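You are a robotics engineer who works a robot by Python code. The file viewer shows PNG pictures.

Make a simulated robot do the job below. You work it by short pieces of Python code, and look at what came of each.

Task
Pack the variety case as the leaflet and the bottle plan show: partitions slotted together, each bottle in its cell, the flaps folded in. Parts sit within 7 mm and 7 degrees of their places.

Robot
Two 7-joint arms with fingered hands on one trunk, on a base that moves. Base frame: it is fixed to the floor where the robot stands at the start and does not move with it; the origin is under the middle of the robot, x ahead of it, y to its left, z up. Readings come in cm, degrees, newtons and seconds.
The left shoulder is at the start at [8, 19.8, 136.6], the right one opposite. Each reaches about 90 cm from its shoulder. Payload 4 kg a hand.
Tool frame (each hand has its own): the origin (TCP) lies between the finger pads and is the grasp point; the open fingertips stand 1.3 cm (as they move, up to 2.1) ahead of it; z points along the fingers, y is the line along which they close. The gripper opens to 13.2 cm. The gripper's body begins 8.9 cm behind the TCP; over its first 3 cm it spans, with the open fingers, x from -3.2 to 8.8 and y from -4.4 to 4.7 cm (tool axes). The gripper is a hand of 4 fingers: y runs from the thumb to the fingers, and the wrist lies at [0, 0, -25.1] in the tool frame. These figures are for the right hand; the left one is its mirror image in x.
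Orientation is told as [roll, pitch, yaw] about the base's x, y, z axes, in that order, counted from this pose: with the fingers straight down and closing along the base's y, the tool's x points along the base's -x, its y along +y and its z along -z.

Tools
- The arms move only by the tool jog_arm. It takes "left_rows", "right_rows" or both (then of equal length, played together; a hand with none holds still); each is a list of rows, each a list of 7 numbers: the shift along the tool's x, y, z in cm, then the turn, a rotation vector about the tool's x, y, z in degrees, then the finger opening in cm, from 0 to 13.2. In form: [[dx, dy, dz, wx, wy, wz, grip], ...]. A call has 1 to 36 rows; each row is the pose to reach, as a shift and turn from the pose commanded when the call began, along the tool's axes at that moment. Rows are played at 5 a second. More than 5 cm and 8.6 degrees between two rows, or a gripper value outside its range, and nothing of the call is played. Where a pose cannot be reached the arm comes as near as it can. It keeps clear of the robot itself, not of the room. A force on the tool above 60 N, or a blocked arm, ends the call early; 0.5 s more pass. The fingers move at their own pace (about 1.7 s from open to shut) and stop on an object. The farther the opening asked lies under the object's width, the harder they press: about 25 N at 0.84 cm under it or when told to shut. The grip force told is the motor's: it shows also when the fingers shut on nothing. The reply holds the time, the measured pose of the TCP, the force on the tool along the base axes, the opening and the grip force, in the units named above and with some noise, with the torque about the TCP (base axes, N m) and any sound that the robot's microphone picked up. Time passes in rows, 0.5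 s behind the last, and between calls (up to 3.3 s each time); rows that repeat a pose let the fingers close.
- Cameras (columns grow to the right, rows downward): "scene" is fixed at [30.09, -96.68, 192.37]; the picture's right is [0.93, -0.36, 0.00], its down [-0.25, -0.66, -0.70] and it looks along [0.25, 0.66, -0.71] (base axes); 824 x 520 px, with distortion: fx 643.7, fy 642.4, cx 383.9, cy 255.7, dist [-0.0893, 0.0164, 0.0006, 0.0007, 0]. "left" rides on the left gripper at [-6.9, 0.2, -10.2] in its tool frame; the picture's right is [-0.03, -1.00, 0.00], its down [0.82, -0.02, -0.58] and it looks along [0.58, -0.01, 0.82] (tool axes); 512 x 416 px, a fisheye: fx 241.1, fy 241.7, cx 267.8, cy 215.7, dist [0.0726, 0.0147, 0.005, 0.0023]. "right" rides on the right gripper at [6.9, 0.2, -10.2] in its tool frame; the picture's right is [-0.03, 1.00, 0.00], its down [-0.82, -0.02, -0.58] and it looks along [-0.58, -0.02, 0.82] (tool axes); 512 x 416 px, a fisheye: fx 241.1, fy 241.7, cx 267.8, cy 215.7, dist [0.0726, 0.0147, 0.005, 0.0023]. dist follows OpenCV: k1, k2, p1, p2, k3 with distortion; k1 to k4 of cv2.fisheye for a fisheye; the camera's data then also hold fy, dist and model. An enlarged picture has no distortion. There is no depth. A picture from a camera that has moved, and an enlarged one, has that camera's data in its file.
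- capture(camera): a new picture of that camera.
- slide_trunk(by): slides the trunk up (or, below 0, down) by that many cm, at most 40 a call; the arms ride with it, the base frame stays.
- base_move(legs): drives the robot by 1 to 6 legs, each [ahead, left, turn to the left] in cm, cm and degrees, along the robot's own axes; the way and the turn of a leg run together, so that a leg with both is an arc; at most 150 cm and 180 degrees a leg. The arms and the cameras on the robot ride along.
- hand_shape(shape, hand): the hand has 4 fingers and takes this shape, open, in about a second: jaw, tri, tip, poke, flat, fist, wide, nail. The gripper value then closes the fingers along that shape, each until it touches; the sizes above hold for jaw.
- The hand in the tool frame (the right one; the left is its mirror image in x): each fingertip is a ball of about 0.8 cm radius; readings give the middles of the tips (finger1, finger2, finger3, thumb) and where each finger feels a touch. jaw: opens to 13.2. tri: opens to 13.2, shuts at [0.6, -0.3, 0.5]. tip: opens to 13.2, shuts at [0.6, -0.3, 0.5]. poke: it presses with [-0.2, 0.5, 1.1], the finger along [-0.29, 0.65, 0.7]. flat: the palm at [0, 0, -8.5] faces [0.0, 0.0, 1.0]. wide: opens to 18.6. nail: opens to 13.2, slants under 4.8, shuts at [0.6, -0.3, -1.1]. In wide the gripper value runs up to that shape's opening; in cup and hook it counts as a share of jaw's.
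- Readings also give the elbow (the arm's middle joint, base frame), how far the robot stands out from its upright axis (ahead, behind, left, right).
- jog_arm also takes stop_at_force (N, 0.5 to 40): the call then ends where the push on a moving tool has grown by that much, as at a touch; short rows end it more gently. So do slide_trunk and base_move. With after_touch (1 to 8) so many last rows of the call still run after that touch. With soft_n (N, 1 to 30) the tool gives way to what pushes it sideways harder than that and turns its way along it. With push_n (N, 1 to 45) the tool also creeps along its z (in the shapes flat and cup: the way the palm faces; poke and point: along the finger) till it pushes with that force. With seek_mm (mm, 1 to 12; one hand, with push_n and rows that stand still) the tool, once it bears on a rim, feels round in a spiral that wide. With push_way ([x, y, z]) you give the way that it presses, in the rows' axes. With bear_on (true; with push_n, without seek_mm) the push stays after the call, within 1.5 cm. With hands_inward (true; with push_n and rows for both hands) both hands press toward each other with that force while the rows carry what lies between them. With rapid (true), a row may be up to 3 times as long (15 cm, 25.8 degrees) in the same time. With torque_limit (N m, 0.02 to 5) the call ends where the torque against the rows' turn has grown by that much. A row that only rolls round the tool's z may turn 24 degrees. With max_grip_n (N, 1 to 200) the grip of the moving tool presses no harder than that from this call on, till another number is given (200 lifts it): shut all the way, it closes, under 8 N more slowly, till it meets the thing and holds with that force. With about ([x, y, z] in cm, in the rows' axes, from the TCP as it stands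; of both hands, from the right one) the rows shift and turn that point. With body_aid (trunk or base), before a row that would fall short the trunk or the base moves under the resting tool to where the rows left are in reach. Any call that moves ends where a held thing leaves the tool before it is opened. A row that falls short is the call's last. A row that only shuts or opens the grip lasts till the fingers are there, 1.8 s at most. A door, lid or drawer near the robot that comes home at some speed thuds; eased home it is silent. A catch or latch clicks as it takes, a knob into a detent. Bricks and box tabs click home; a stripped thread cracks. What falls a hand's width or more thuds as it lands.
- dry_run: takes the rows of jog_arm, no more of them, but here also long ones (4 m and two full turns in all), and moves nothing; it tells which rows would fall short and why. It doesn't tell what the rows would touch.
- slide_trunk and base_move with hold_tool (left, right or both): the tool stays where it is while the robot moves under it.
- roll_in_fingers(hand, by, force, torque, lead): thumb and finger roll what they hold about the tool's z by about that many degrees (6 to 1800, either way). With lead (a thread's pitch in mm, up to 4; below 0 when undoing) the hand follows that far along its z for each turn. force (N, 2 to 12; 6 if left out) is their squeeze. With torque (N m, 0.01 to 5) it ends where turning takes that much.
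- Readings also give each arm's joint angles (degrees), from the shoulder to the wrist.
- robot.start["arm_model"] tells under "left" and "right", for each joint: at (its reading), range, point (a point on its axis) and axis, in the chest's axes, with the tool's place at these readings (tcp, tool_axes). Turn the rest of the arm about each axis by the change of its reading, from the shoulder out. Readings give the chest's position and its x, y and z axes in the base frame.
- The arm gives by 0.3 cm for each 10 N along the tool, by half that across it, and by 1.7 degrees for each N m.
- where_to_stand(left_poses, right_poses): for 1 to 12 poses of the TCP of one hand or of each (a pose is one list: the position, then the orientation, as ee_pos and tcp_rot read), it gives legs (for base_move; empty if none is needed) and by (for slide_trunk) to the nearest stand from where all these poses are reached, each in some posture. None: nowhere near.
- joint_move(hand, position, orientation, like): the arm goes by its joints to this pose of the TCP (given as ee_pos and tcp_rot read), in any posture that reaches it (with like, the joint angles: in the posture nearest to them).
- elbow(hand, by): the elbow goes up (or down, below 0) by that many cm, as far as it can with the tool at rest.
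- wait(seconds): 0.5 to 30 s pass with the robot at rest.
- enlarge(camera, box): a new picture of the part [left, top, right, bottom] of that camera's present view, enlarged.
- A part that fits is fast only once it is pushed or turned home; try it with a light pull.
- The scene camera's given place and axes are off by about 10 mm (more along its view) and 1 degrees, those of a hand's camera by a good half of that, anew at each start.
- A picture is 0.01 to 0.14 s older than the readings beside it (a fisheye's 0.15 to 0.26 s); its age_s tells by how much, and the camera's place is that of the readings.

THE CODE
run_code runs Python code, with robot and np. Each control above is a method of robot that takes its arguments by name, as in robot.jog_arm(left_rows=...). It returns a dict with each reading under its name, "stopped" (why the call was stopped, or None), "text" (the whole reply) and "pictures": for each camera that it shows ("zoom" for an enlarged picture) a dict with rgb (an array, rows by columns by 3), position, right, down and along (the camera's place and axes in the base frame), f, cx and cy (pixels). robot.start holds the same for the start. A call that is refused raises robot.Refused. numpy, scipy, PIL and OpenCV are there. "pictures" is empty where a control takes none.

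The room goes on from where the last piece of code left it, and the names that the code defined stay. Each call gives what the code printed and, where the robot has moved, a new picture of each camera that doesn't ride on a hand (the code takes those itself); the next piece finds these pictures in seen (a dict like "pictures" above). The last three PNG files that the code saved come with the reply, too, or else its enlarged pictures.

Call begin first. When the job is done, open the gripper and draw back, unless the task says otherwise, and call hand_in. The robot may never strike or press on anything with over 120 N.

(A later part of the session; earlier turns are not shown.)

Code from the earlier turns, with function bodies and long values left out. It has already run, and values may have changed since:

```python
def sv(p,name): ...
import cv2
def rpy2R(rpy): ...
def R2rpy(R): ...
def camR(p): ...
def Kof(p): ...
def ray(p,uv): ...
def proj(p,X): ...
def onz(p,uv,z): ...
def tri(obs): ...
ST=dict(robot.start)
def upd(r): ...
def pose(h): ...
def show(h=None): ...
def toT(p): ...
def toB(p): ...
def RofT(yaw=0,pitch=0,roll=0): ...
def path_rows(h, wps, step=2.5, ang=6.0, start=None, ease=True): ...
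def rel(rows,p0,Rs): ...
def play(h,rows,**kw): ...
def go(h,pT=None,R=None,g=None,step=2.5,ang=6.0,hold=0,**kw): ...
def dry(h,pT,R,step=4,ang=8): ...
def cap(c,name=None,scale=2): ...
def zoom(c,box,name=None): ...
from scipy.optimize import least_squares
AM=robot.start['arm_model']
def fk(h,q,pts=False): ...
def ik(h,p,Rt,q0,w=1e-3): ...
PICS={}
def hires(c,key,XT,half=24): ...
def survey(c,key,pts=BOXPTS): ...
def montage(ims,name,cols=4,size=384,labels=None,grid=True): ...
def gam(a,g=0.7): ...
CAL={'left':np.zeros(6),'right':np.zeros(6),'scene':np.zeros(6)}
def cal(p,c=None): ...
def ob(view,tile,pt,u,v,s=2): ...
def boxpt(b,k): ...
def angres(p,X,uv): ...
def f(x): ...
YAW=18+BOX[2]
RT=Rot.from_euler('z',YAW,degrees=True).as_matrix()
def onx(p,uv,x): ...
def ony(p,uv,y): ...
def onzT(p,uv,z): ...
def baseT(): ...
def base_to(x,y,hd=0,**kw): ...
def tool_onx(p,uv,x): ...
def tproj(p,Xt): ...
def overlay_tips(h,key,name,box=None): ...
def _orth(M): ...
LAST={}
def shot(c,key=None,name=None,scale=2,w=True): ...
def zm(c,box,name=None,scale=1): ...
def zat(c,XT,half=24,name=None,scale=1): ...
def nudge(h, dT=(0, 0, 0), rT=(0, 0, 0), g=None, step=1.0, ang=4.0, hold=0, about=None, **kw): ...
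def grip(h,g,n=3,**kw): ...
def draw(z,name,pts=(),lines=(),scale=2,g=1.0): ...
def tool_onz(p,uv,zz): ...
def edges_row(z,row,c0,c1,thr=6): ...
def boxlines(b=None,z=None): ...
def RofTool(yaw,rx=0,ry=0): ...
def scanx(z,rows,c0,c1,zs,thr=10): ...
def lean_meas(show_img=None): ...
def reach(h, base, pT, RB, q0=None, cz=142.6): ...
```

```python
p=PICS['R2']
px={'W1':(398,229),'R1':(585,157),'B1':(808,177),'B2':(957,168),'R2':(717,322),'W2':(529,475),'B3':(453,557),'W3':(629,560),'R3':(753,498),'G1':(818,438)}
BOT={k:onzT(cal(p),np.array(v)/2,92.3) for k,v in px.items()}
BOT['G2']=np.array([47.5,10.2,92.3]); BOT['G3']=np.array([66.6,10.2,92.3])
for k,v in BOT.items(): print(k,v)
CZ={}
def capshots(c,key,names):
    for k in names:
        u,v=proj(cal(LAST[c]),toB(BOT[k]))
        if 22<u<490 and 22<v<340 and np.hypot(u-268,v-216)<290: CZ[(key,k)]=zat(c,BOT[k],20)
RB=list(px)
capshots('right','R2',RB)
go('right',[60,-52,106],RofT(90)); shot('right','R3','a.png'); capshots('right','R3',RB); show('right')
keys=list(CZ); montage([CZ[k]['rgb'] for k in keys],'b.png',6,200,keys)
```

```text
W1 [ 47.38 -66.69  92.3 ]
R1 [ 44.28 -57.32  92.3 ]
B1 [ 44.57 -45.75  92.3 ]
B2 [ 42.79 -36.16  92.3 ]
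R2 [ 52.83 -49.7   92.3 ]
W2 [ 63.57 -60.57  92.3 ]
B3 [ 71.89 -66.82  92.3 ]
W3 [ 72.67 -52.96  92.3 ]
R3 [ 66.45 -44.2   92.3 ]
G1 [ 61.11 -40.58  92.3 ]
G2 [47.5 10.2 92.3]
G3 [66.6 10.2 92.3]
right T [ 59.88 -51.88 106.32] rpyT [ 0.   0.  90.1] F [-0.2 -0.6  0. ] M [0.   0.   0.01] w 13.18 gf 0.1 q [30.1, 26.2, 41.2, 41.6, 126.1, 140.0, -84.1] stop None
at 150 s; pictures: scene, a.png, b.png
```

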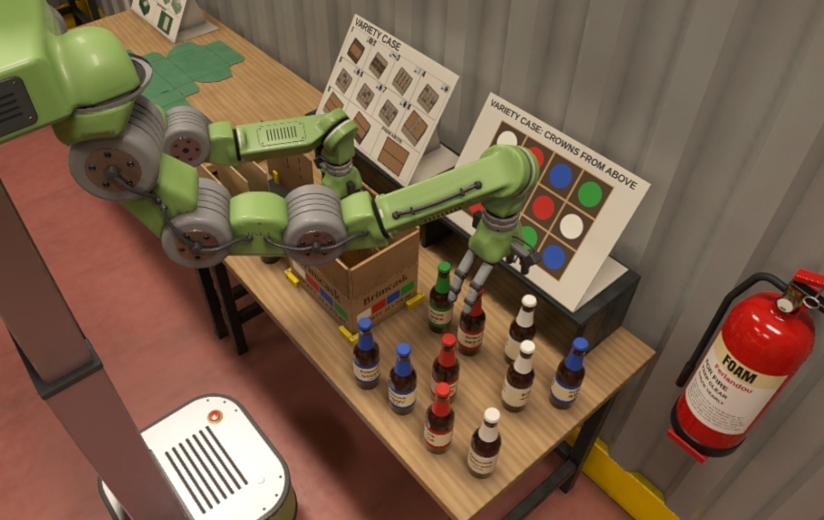

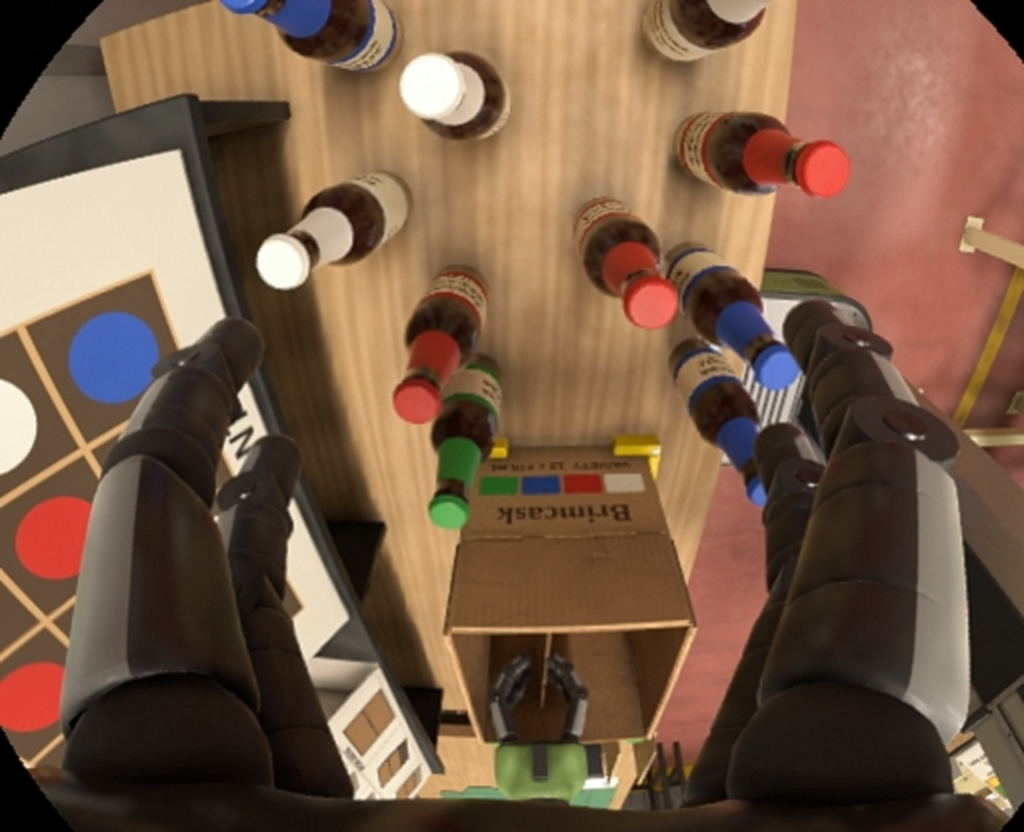

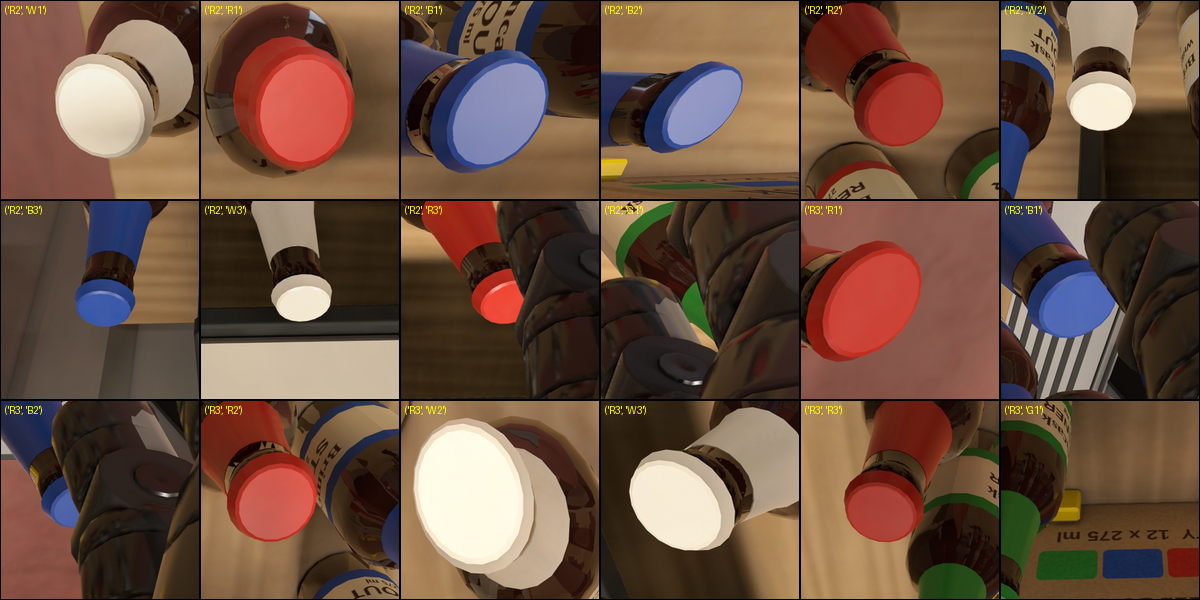

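```python
BOT['G1']=onzT(cal(PICS['R3']),(450/2,513/2),92.3); del CZ[('R2','G1')]; CZ[('R3','G1')]=zat('right',BOT['G1'],20)
go('right',[58,-47,107],RofT(160)); shot('right','R4','a.png'); capshots('right','R4',RB); show('right')
go('right',[58,-47,107],RofT(45))
go('right',[55,-46,107],RofT(-70)); shot('right','R5'); capshots('right','R5',RB); show('right')
def rectify(z,cT,half=3.0,res=40):
    n=int(2*half*res); g=(np.arange(n)+0.5)/res-half
    X,Y=np.meshgrid(g,g,indexing='ij'); P=np.c_[cT[0]-X.ravel(),cT[1]-Y.ravel(),np.full(n*n,cT[2])]
    uv=proj(cal(z),toB(P)).astype(np.float32).reshape(n,n,2)
    return cv2.remap(z['rgb'],uv[...,0],uv[...,1],cv2.INTER_LINEAR,borderMode=cv2.BORDER_REPLICATE)
def capfit(z,cT,r=1.24,res=40,half=3.0):
    im=rectify(z,cT,half,res); a=cv2.GaussianBlur(np.log(im.astype(np.float32)+25),(0,0),1.0)
    gx=cv2.Sobel(a,cv2.CV_32F,1,0)/8; gy=cv2.Sobel(a,cv2.CV_32F,0,1)/8
    n=im.shape[0]; S=np.zeros((n,n),np.float32)
    for th in np.linspace(0,2*np.pi,72,endpoint=False):
        c,s=np.cos(th),np.sin(th); m=np.minimum(np.linalg.norm(gx*c+gy*s,axis=2),0.03)-0.7*np.minimum(np.linalg.norm(-gx*s+gy*c,axis=2),0.03)
        S+=cv2.warpAffine(m,np.float32([[1,0,-r*res*c],[0,1,-r*res*s]]),(n,n))
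    S=cv2.GaussianBlur(S,(0,0),0.8); i,j=np.unravel_index(np.argmax(S),S.shape)
    X=np.array([cT[0]-((i+0.5)/res-half),cT[1]-((j+0.5)/res-half),cT[2]])
    vis=im.copy(); cv2.circle(vis,(int(j),int(i)),int(round(r*res)),(255,255,0),1)
    return X,S[i,j]/72/0.03,vis
for r_ in(1.15,1.2,1.25,1.3,1.35): print(r_,[round(float(capfit(CZ[k],BOT[k[1]],r_)[1]),2) for k in [('R2','R1'),('R2','B1'),('R3','W3'),('R3','R2')]])
```

```text
right T [ 58.04 -47.02 106.78] rpyT [ -0.1   0.  159.9] F [-0.8 -0.7 -0.2] M [-0.01 -0.04  0.04] w 13.18 gf 0.0 q [26.4, 10.7, 63.7, 34.1, 126.9, 139.0, -149.4] stop None
right T [ 55.01 -46.02 106.84] rpyT [ -0.2  -0.1 -69.4] F [ 0.2 -0.5 -0.1] M [-0.01 -0.02  0.  ] w 13.18 gf 0.0 q [26.7, 4.9, 59.8, 50.3, 115.4, 153.2, 68.3] stop None
1.15 [0.43, 0.56, 0.33, 0.42]
1.2 [0.76, 0.7, 0.45, 0.75]
1.25 [0.77, 0.68, 0.58, 0.75]
1.3 [0.78, 0.68, 0.79, 0.74]
1.35 [0.76, 0.6, 0.67, 0.65]
at 163 s; pictures: scene, a.png
```

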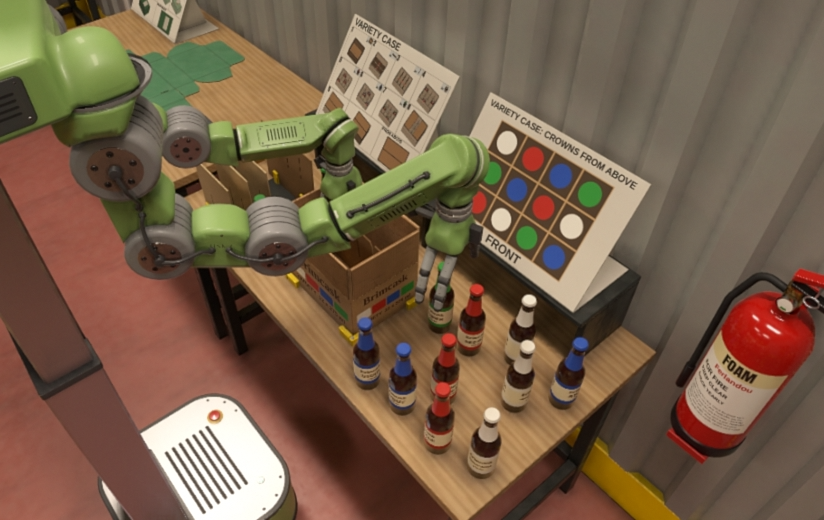

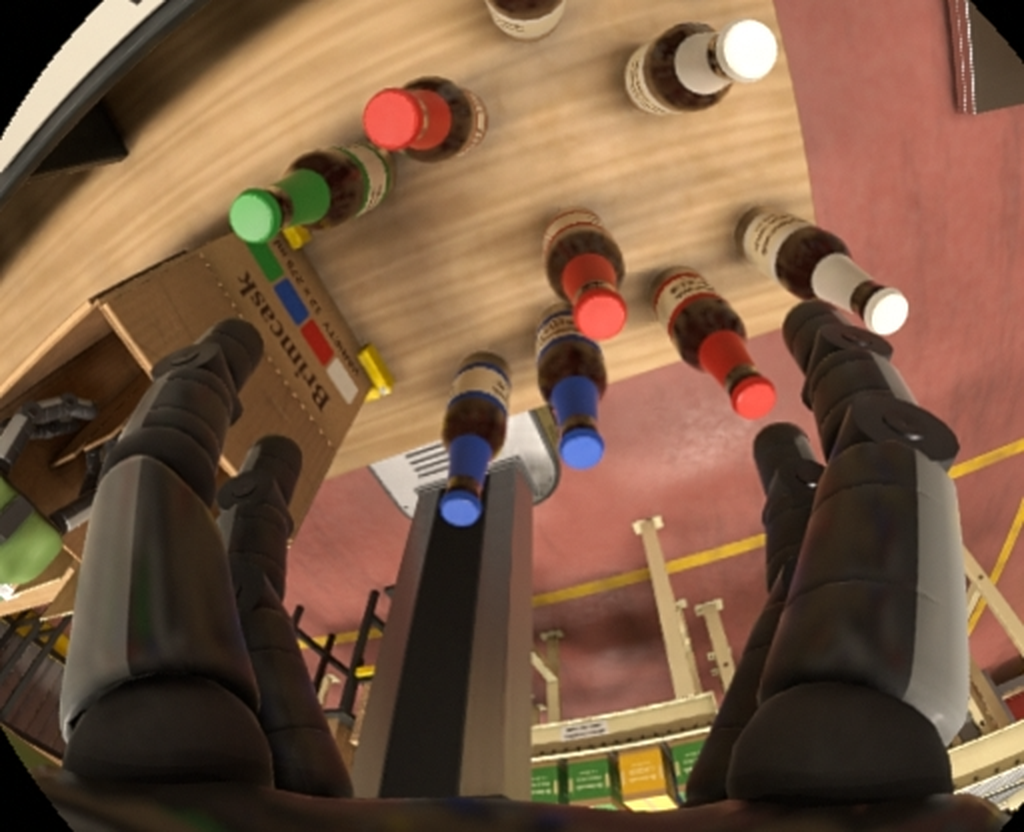

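```python
FIT={}; vis=[]; keys=list(CZ)
for k in keys:
    X,sc,v=capfit(CZ[k],BOT[k[1]],1.27); FIT[k]=(proj(cal(CZ[k]),toB(X)),sc); vis.append(v)
montage(vis,'a.png',8,150,['%s %s %.2f'%(k[0],k[1],FIT[k][1]) for k in keys])
z=overlay_tips('right','R5','b.png',box=[60,130,460,330])
```

```text
at 163 s; pictures: a.png, b.png
```

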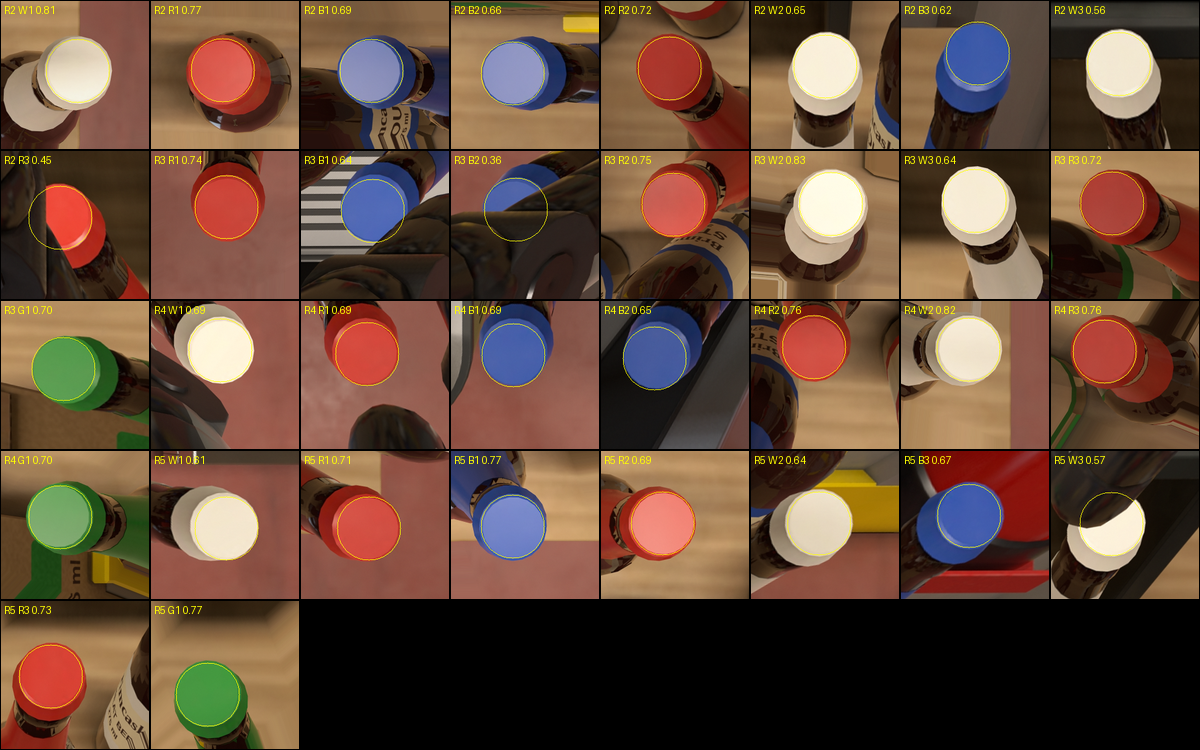

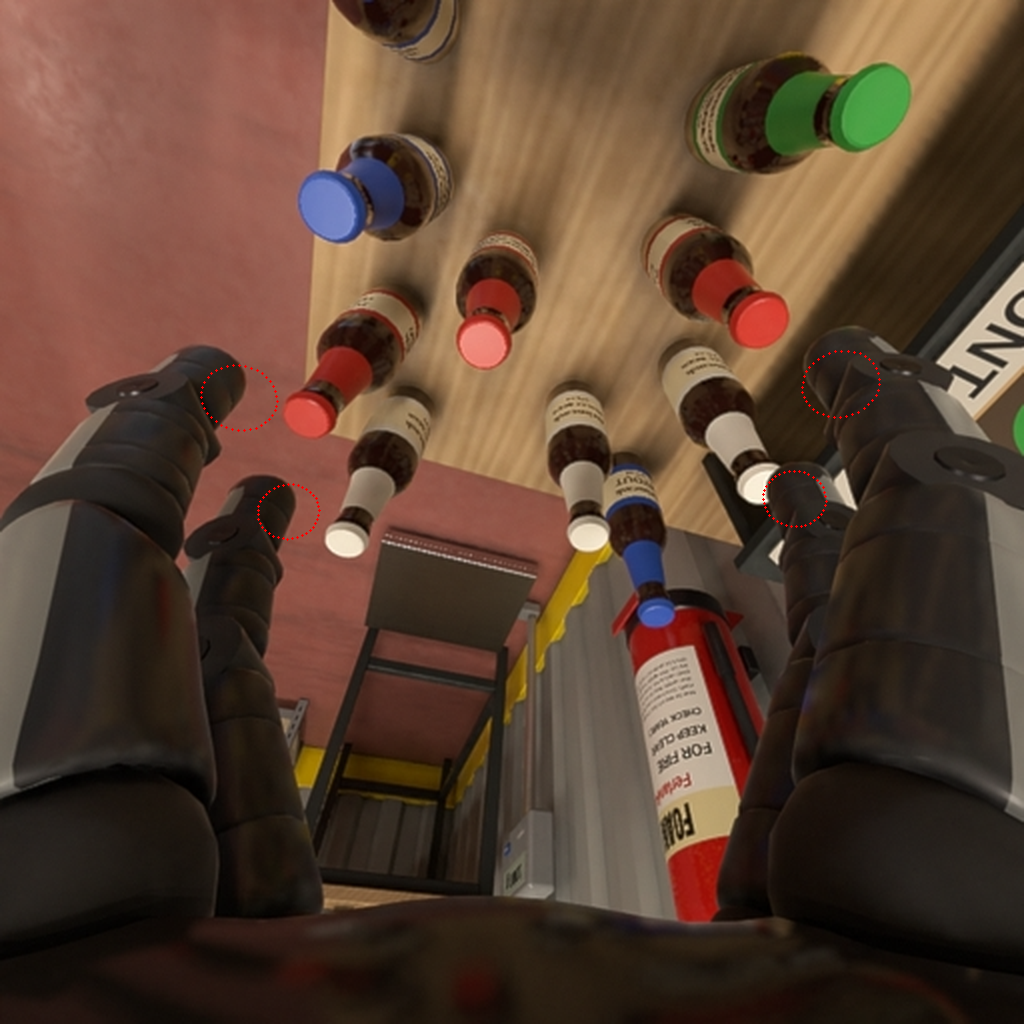

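```python
z['hand']='right'
for k in('position','right','down','along','tcp'): z[k]=PICS['R5'][k]
TIPOB=[(z,np.array(t),(np.array(u)-0.5)/2) for t,u in(([1.8,7.43,0.52],(842,360)),([-1.8,7.4,0.52],(799,491)),([-1.85,-7.38,0.52],(266,503)),([1.8,-7.38,0.52],(207,379)))]
keys=[k for k in CZ if FIT[k][1]>0.44]
def f(x):
    c=x[:6]; zc=x[6]; res=[]
    for k in keys:
        i=RB.index(k[1]); res.append(angres(cal(CZ[k],c),toB([x[7+2*i],x[8+2*i],zc]),FIT[k][0]))
    for p,t,uv in TIPOB: res.append(angres(cal(p,c),p['tcp'][0]+p['tcp'][1]@t,uv))
    return np.r_[np.concatenate(res),c[:3]*0.05,c[3:]*0.05]
s=least_squares(f,np.r_[np.zeros(6),92.3,np.concatenate([BOT[k][:2] for k in RB])])
print(s.x[:7]); print(np.linalg.norm(s.fun[:-6].reshape(-1,3),axis=1))
CAL['right']=s.x[:6]; ZC=s.x[6]
for i,k in enumerate(RB): BOT[k]=np.array([s.x[7+2*i],s.x[8+2*i],ZC]); print(k,BOT[k])
draw(PICS['R3'],'a.png',lines=boxlines())
```

```text
[ 0.27  0.32  0.04  0.24  0.4   0.65 92.63]
[0.04 0.02 0.04 0.06 0.06 0.03 0.04 0.02 0.04 0.08 0.12 0.06 0.02 0.04 0.07 0.12 0.05 0.05 0.03 0.05 0.1  0.03 0.07 0.11 0.03 0.05 0.05 0.01 0.02 0.05 0.04
 0.07 0.08 0.12 0.07 0.07 0.03]
W1 [ 48.05 -66.27  92.63]
R1 [ 44.99 -56.93  92.63]
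B1 [ 45.23 -45.54  92.63]
B2 [ 43.37 -35.91  92.63]
R2 [ 53.46 -49.36  92.63]
W2 [ 63.92 -60.16  92.63]
B3 [ 72.33 -66.24  92.63]
W3 [ 72.81 -52.49  92.63]
R3 [ 66.64 -43.6   92.63]
G1 [ 65.9  -34.6   92.63]
at 163 s; pictures: a.png
```

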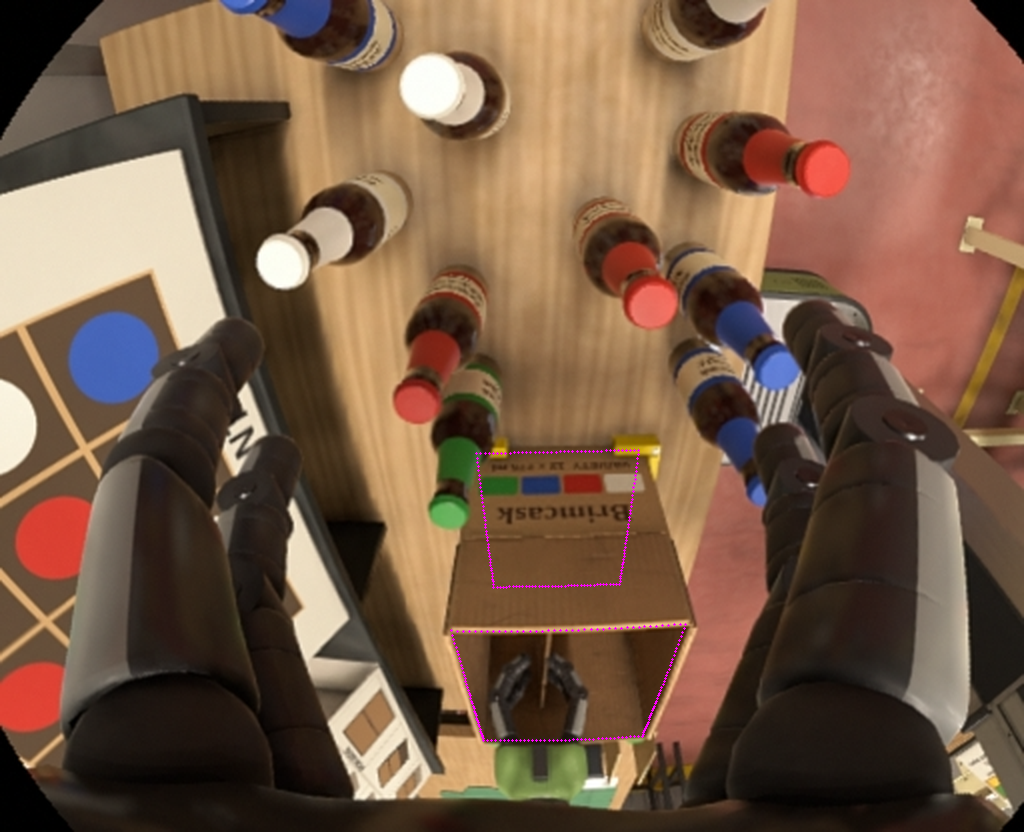

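```python
go('left',[60.6,-6.06,89.6],RofT(90),step=0.3)
grip('left',0.7); r=grip('left',0.0,n=5,max_grip_n=12); print(r['left_width'],r['left_gripper_force'],r.get('left_touch'))
nudge('left',(0,0,0.5),step=0.2); show('left')
go('right',[55,-44,107],RofT(90))
print(dry('right',[57.4,-24,105],RofT(90)))
go('right',[57.4,-24,105],RofT(90)); show()
shot('right','R6','a.png')
shot('left',None,'b.png')
```

```text
0.01 11.7 [[-1.87, 0.19, 0.55], [1.81, 0.12, 0.54], [1.77, -0.1, 0.51], [-1.78, -0.14, 0.52]]
left T [60.76 -6.   89.94] rpyT [ 0.1  0.4 90.1] F [ 0.4  0.3 -0.4] M [0.01 0.02 0.  ] w 0.01 gf 11.8 q [-23.5, 23.3, 26.5, 38.5, 146.3, 106.7, -10.4] stop None
every row is in reach
right fingertips at the last pose, as now bent (base frame): [[55.9, -7.9, 104.3], [54.7, -4.5, 104.3], [68.8, 0.2, 104.3], [69.9, -3.2, 104.3]]
left T [60.55 -5.97 89.95] rpyT [ 0.1  0.4 90.1] F [-0.2 -0.5 -0.6] M [ 0.02 -0.01 -0.02] w 0.01 gf 11.8 q [-23.5, 22.6, 28.4, 37.3, 146.3, 106.7, -10.4] stop None
right T [ 57.54 -24.04 104.77] rpyT [ 0.   0.1 89.8] F [ 0.8  0.5 -0.4] M [ 0.02 -0.01  0.02] w 13.18 gf 0.0 q [-0.8, -9.0, 81.8, 33.6, 129.4, 135.0, -49.4] stop None
at 178 s; pictures: scene, a.png, b.png
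```

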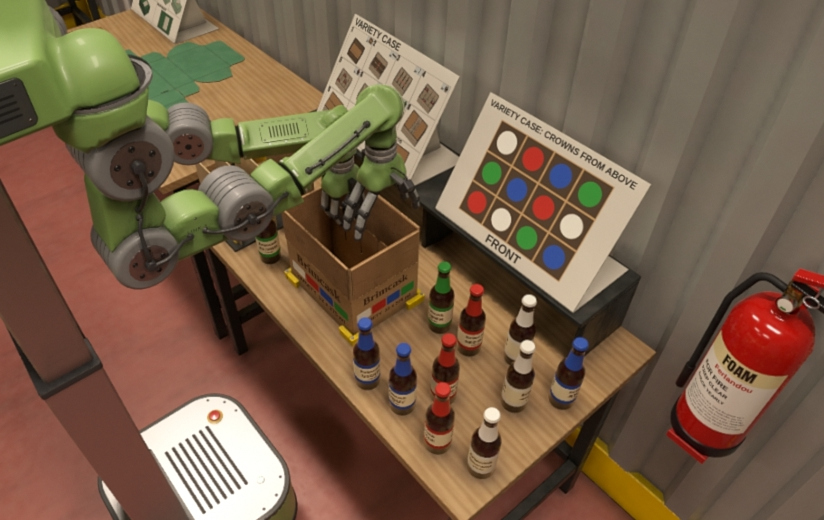

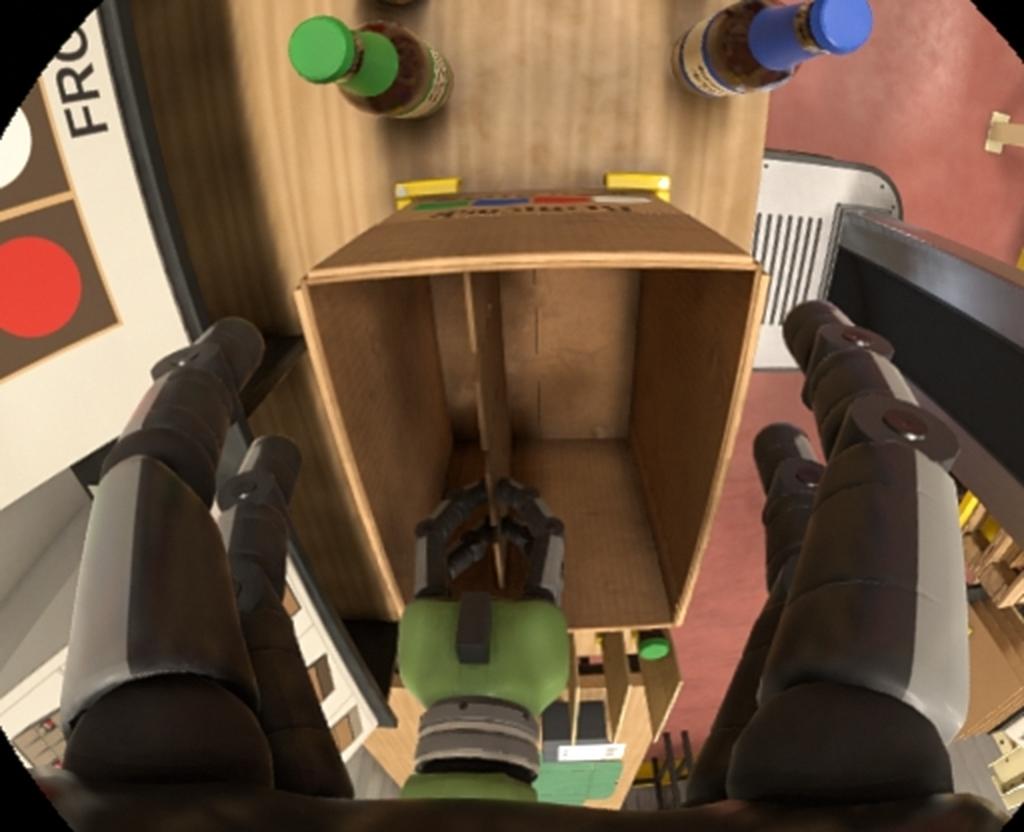

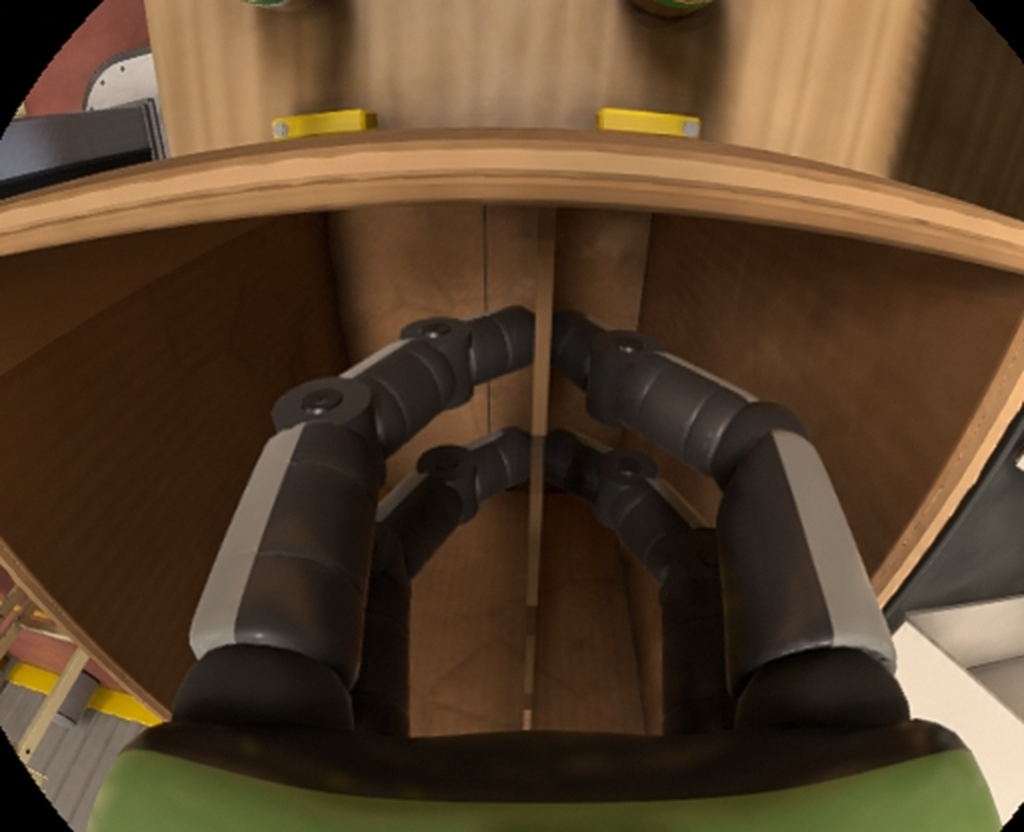

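```python
nudge('left',(-6.2,0,0),(0,0,0),step=0.5,stop_at_force=4); show('left')
pl=shot('left'); PL=toT(pl['tcp'][0]); print(PL)
zl=zm('left',[190,90,350,250]); draw(zl,'b.png',g=0.7)
shot('right','R7')
z=zm('right',[225,125,375,330]); draw(z,'a.png',g=0.7)
```

```text
left T [54.45 -5.93 89.93] rpyT [-0.1  0.3 90. ] F [ 0.6 -0.3  0. ] M [ 0.01 -0.    0.01] w 0.01 gf 12.1 q [-26.6, 5.2, 39.0, 49.6, 142.2, 114.6, -11.3] stop None
[54.39 -5.93 89.84]
at 182 s; pictures: scene, b.png, a.png
```

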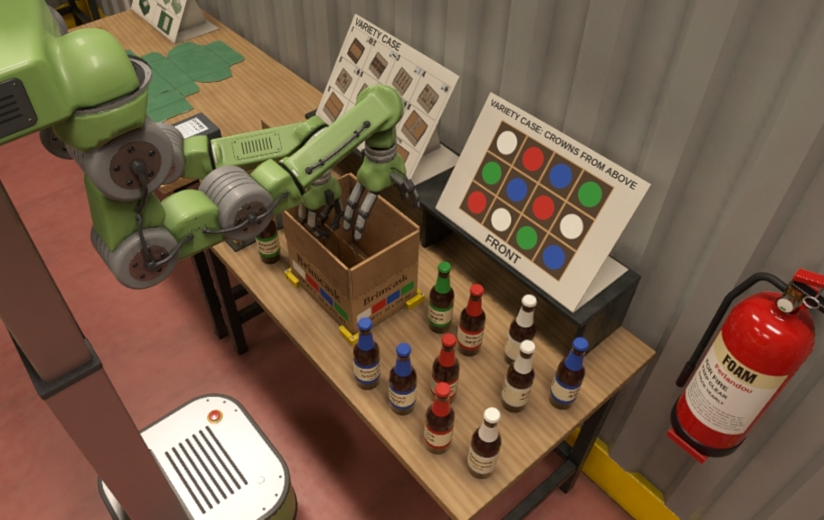

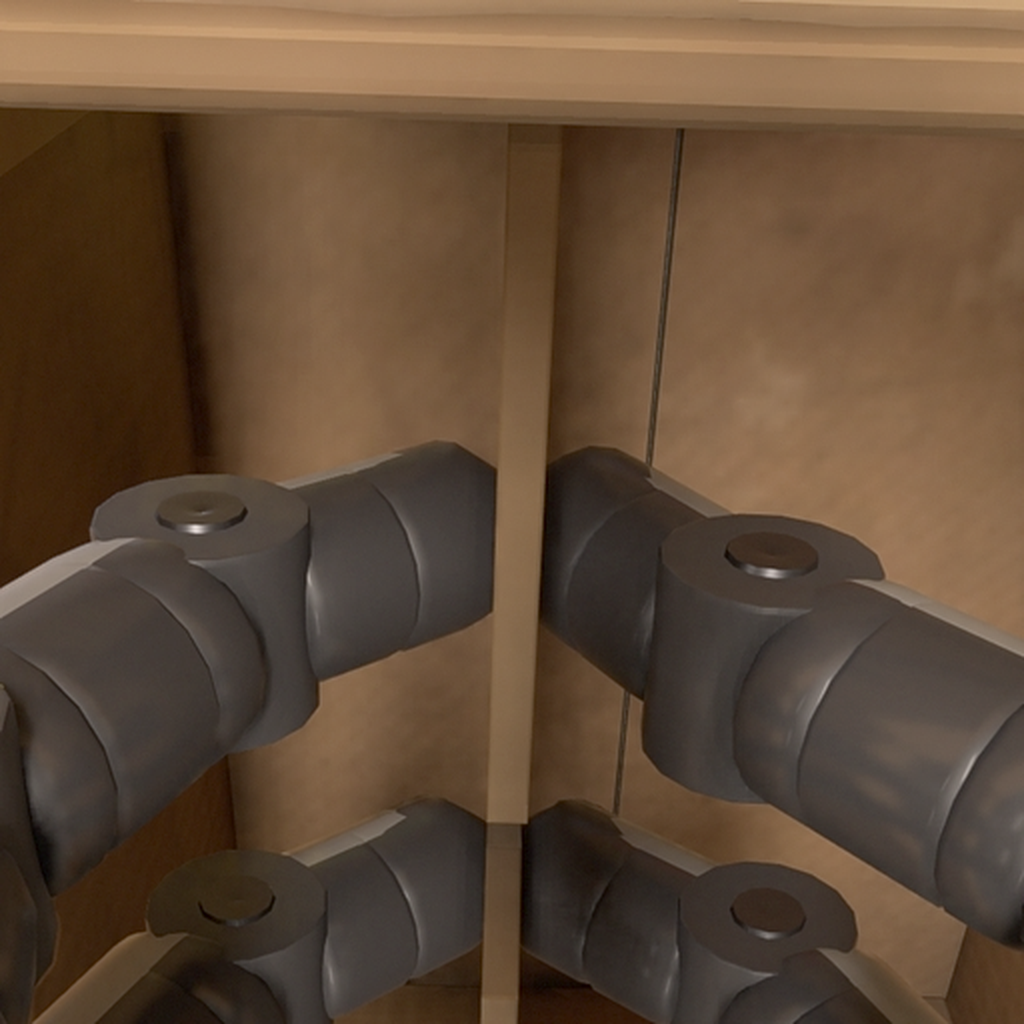

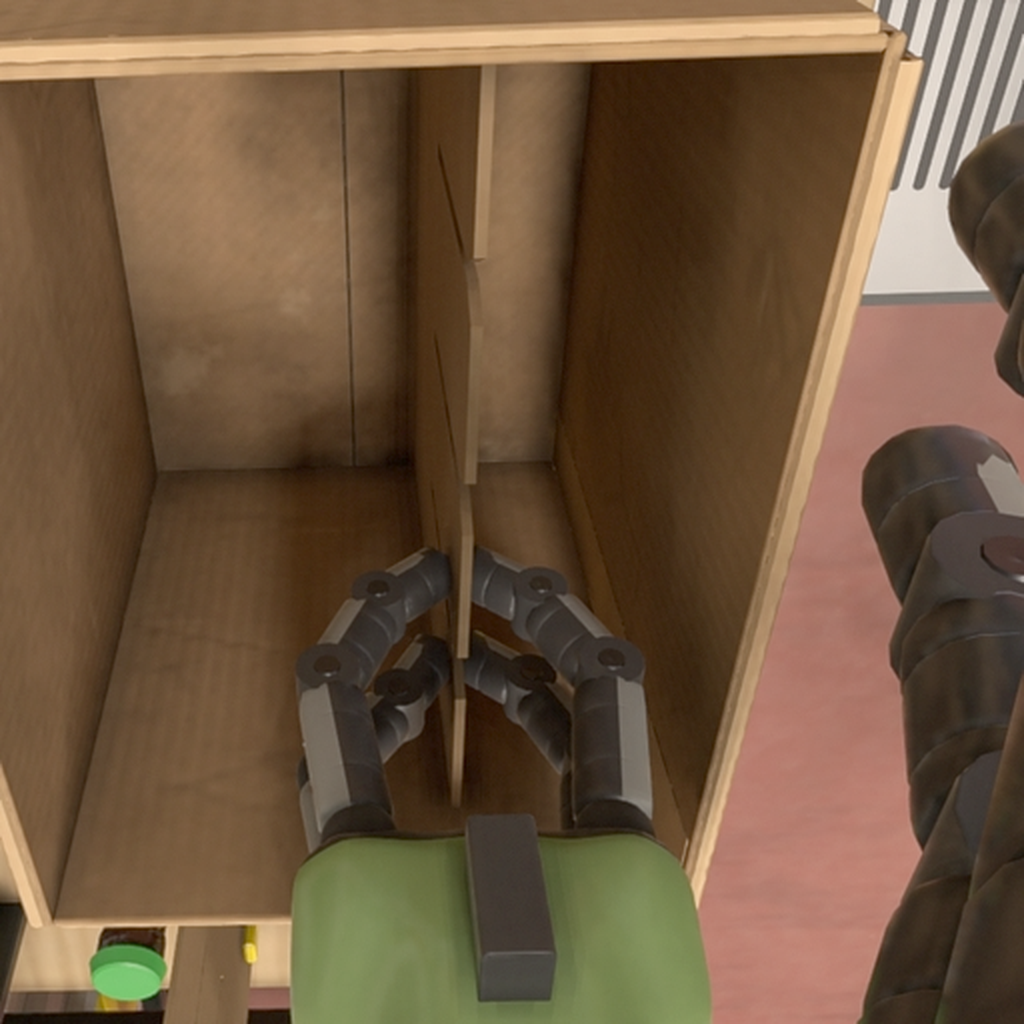

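```python
zc=cal(z); H=lambda a: (np.array(a,float)-0.5)/2
print('joints',ony(zc,H([(378,588),(324,665),(541,585),(612,658)]),PL[1]-2.65)-PL)
print('outer',ony(zc,H([(353,588),(298,668),(566,585),(644,660)]),PL[1]-2.6)-PL)
print('blackbox',ony(zc,H([(465,817),(535,815),(480,957),(553,952),(478,1000)]),PL[1]-3.2)-PL)
top=PL[2]+1.6+0.2
scanx(z,[60,100,200],160,260,[72.7,73.15,91.65],9)
scanx(zl,[100,180,390],235,360,[72.7,73.15,91.65],9)
```

```text
joints [[ 2.16 -2.65  1.05]
 [ 3.7  -2.65  4.06]
 [-2.6  -2.65  1.09]
 [-4.05 -2.65  4.05]]
outer [[ 2.89 -2.6   0.97]
 [ 4.41 -2.6   4.1 ]
 [-3.33 -2.6   1.06]
 [-4.9  -2.6   4.1 ]]
blackbox [[ 0.43 -3.2   9.37]
 [-1.15 -3.2   9.35]
 [ 0.45 -3.2  12.68]
 [-1.03 -3.2  12.61]
 [ 0.58 -3.2  13.56]]
60 [(164.3, 9), (170.1, 42), (172.2, 42), (194.2, 9), (198.0, 14), (209.3, 12), (239.1, 132), (246.2, 65)]
     z 72.7 x [57.82 57.37 57.2  55.5  55.2  54.32 52.01 51.45] y -16.4
     z 73.15 x [57.81 57.36 57.2  55.51 55.22 54.35 52.06 51.51] y -16.6
     z 91.65 x [57.47 57.23 57.14 56.2  56.04 55.56 54.29 53.99] y -22.6
100 [(171.9, 65), (173.6, 56), (175.7, 9), (197.9, 17), (209.1, 12), (223.8, 25), (226.0, 30), (237.5, 101), (244.1, 34)]
     z 72.7 x [57.32 57.18 57.01 55.21 54.3  53.11 52.93 51.99 51.46] y -13.1
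     z 73.15 x [57.31 57.18 57.01 55.23 54.33 53.15 52.97 52.05 51.52] y -13.3
     z 91.65 x [57.2  57.12 57.03 56.04 55.55 54.89 54.79 54.28 53.99] y -20.8
200 [(175.0, 40), (176.9, 31), (196.8, 10), (208.2, 12), (221.1, 12), (223.2, 24), (233.6, 32)]
     z 72.7 x [57.3  57.12 55.31 54.27 53.09 52.9  51.95] y -3.5
     z 73.15 x [57.3  57.12 55.33 54.3  53.13 52.95 52.01] y -3.8
     z 91.65 x [57.19 57.09 56.1  55.53 54.88 54.78 54.26] y -15.6
100 [(252.3, 21), (278.6, 15), (334.3, 37), (338.2, 58)]
     z 72.7 x [54.23 55.2  57.25 57.39] y -4.9
     z 73.15 x [54.23 55.18 57.19 57.33] y -4.8
     z 91.65 x [54.14 54.44 55.07 55.11] y -0.9
180 [(251.0, 11), (274.8, 46), (327.0, 57), (330.8, 73)]
     z 72.7 x [54.27 55.21 57.26 57.4 ] y -7.9
     z 73.15 x [54.27 55.19 57.2  57.35] y -7.7
     z 91.65 x [54.15 54.44 55.07 55.12] y -1.8
390 [(243.8, 33), (263.9, 54), (307.4, 50), (310.4, 48), (333.8, 14), (337.8, 10)]
     z 72.7 x [54.24 55.2  57.27 57.41 58.52 58.71] y -17.9
     z 73.15 x [54.24 55.18 57.22 57.36 58.45 58.64] y -17.6
     z 91.65 x [54.14 54.44 55.07 55.12 55.46 55.52] y -4.9
at 182 s; pictures: none, as the robot has not moved
```

```python
nudge('left',(-0.31,0,0),(0,-1.86,0),step=0.2,ang=0.5)
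nudge('left',(0,0,-1.0),step=0.08,stop_at_force=2.5); upd(robot.wait(seconds=0.6)); show('left')
shot('right','R8')
z=zm('right',[225,125,375,330])
scanx(z,[60,100,200],160,260,[72.7,91.2],11)
SEAM=57.35
print(dry('right',[SEAM-2.3,-20,98],RofT(90)))
go('right',[SEAM-2.3,-20,100],RofT(90),g=2.4,step=1.0,hold=6); show('right'); print(ST['right_fingertips'])
print(dry('right',[SEAM-2.3,-20,87.7],RofT(90)))
shot('right','R9','a.png'); shot('left',None,'b.png')
```

```text
STOPPED: stopped in row 12 (left hand): the force on the tool changed by as much as was asked; the commanded pose now lies on the row's line, as far along as the tool got
left T [54.22 -5.86 89.5 ] rpyT [-1.7  0.  90.1] F [0.  0.3 0.2] M [-0.   -0.01 -0.03] w 0.01 gf 11.8 q [-27.1, 3.7, 38.6, 51.3, 142.5, 112.4, -9.7] stop None
60 [(170.1, 37), (172.2, 40), (246.0, 109), (252.8, 47)]
     z 72.7 x [57.37 57.21 51.47 50.94] y -16.4
     z 91.2 x [57.23 57.14 53.94 53.64] y -22.5
100 [(172.0, 55), (173.7, 50), (200.0, 13), (207.1, 13), (226.9, 21), (229.9, 21), (243.9, 94), (250.2, 12)]
     z 72.7 x [57.31 57.17 55.04 54.46 52.86 52.61 51.48 50.96] y -13.1
     z 91.2 x [57.2  57.12 55.93 55.61 54.71 54.57 53.94 53.65] y -20.6
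200 [(175.0, 35), (176.9, 29), (205.9, 14), (224.0, 22), (226.2, 27), (238.9, 20), (244.8, 19)]
     z 72.7 x [57.3  57.13 54.48 52.83 52.63 51.47 50.93] y -3.5
     z 91.2 x [57.19 57.1  55.62 54.69 54.58 53.93 53.63] y -15.3
every row is in reach
right fingertips at the last pose, as now bent (base frame): [[52.2, -4.9, 97.8], [51.1, -1.5, 97.8], [65.0, 3.3, 97.8], [66.2, -0.1, 97.8]]
right T [ 55.13 -19.97 100.22] rpyT [-0.1  0.1 89.8] F [-0.7  0.5  0.2] M [-0.01 -0.02  0.02] w 2.3 gf 0.1 q [-6.3, -15.2, 77.0, 41.4, 133.2, 129.3, -40.0] stop None
[[1.81, 1.88, 0.5], [-1.79, 1.92, 0.48], [-1.83, -1.85, 0.53], [1.88, -2.07, 0.53]]
every row is in reach
right fingertips at the last pose, as now bent (base frame): [[57.4, -3.2, 87.3], [56.2, 0.2, 87.3], [59.8, 1.4, 87.3], [61.1, -1.9, 87.3]]
at 192 s; pictures: scene, a.png, b.png
```

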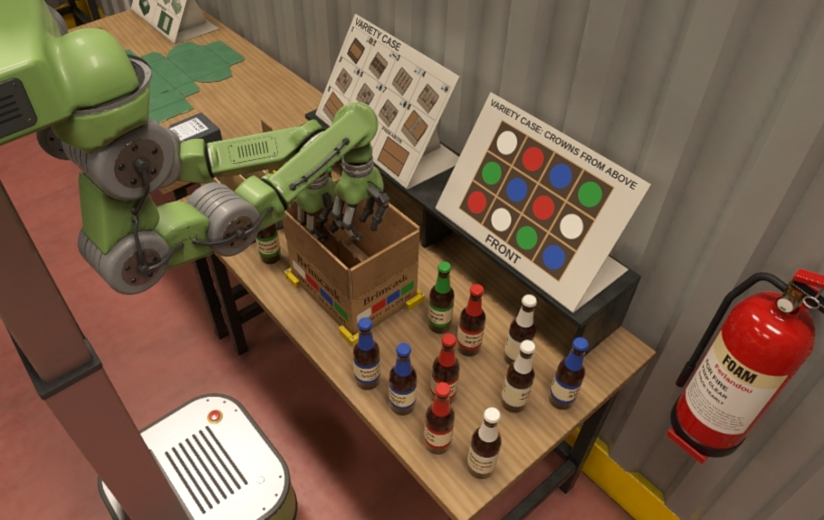

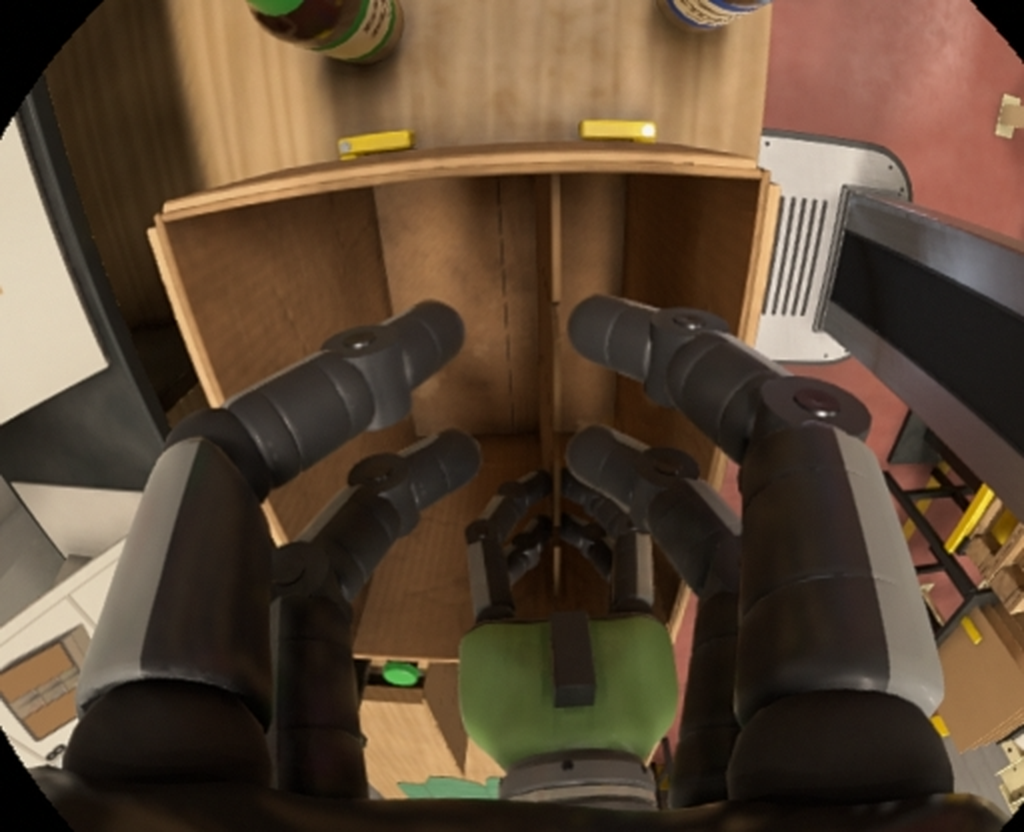

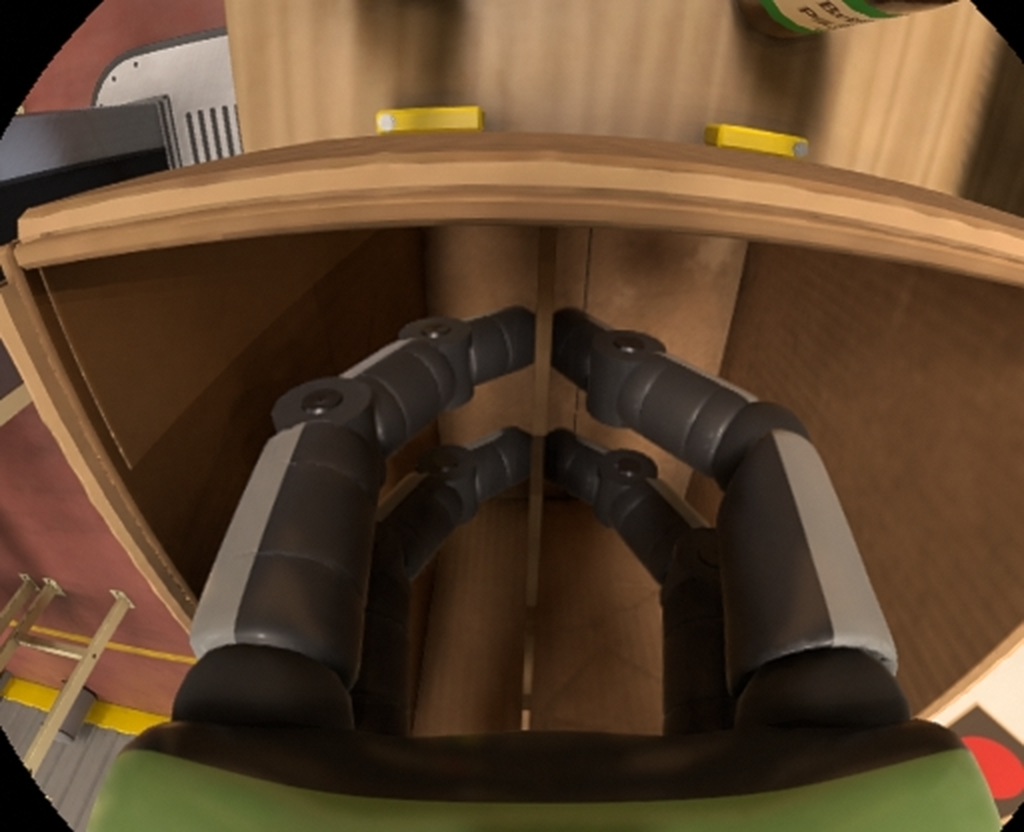

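```python
go('right',[53.9,-20,95],RofT(90),step=1.0)
go('right',[53.9,-20,87.8],RofT(90),step=0.5,stop_at_force=3); show()
p=shot('right','R10','a.png'); print(toT(p['tcp'][0]))
z=zm('right',[190,110,340,290]); draw(z,'b.png',g=0.7)
```

```text
left T [54.22 -5.86 89.5 ] rpyT [-1.7  0.  90.1] F [-0.8 -0.7 -1. ] M [-0.01 -0.01  0.  ] w 0.01 gf 12.0 q [-27.1, 3.7, 38.6, 51.2, 142.5, 112.4, -9.7] stop None
right T [ 53.96 -20.07  87.72] rpyT [ 0.1  0.  90.2] F [0.9 0.  0.6] M [-0.01  0.01  0.02] w 2.3 gf 0.1 q [-6.3, -11.7, 56.8, 43.5, 145.5, 107.6, -28.2] stop None
[ 54.   -20.09  87.77]
at 198 s; pictures: scene, a.png, b.png
```

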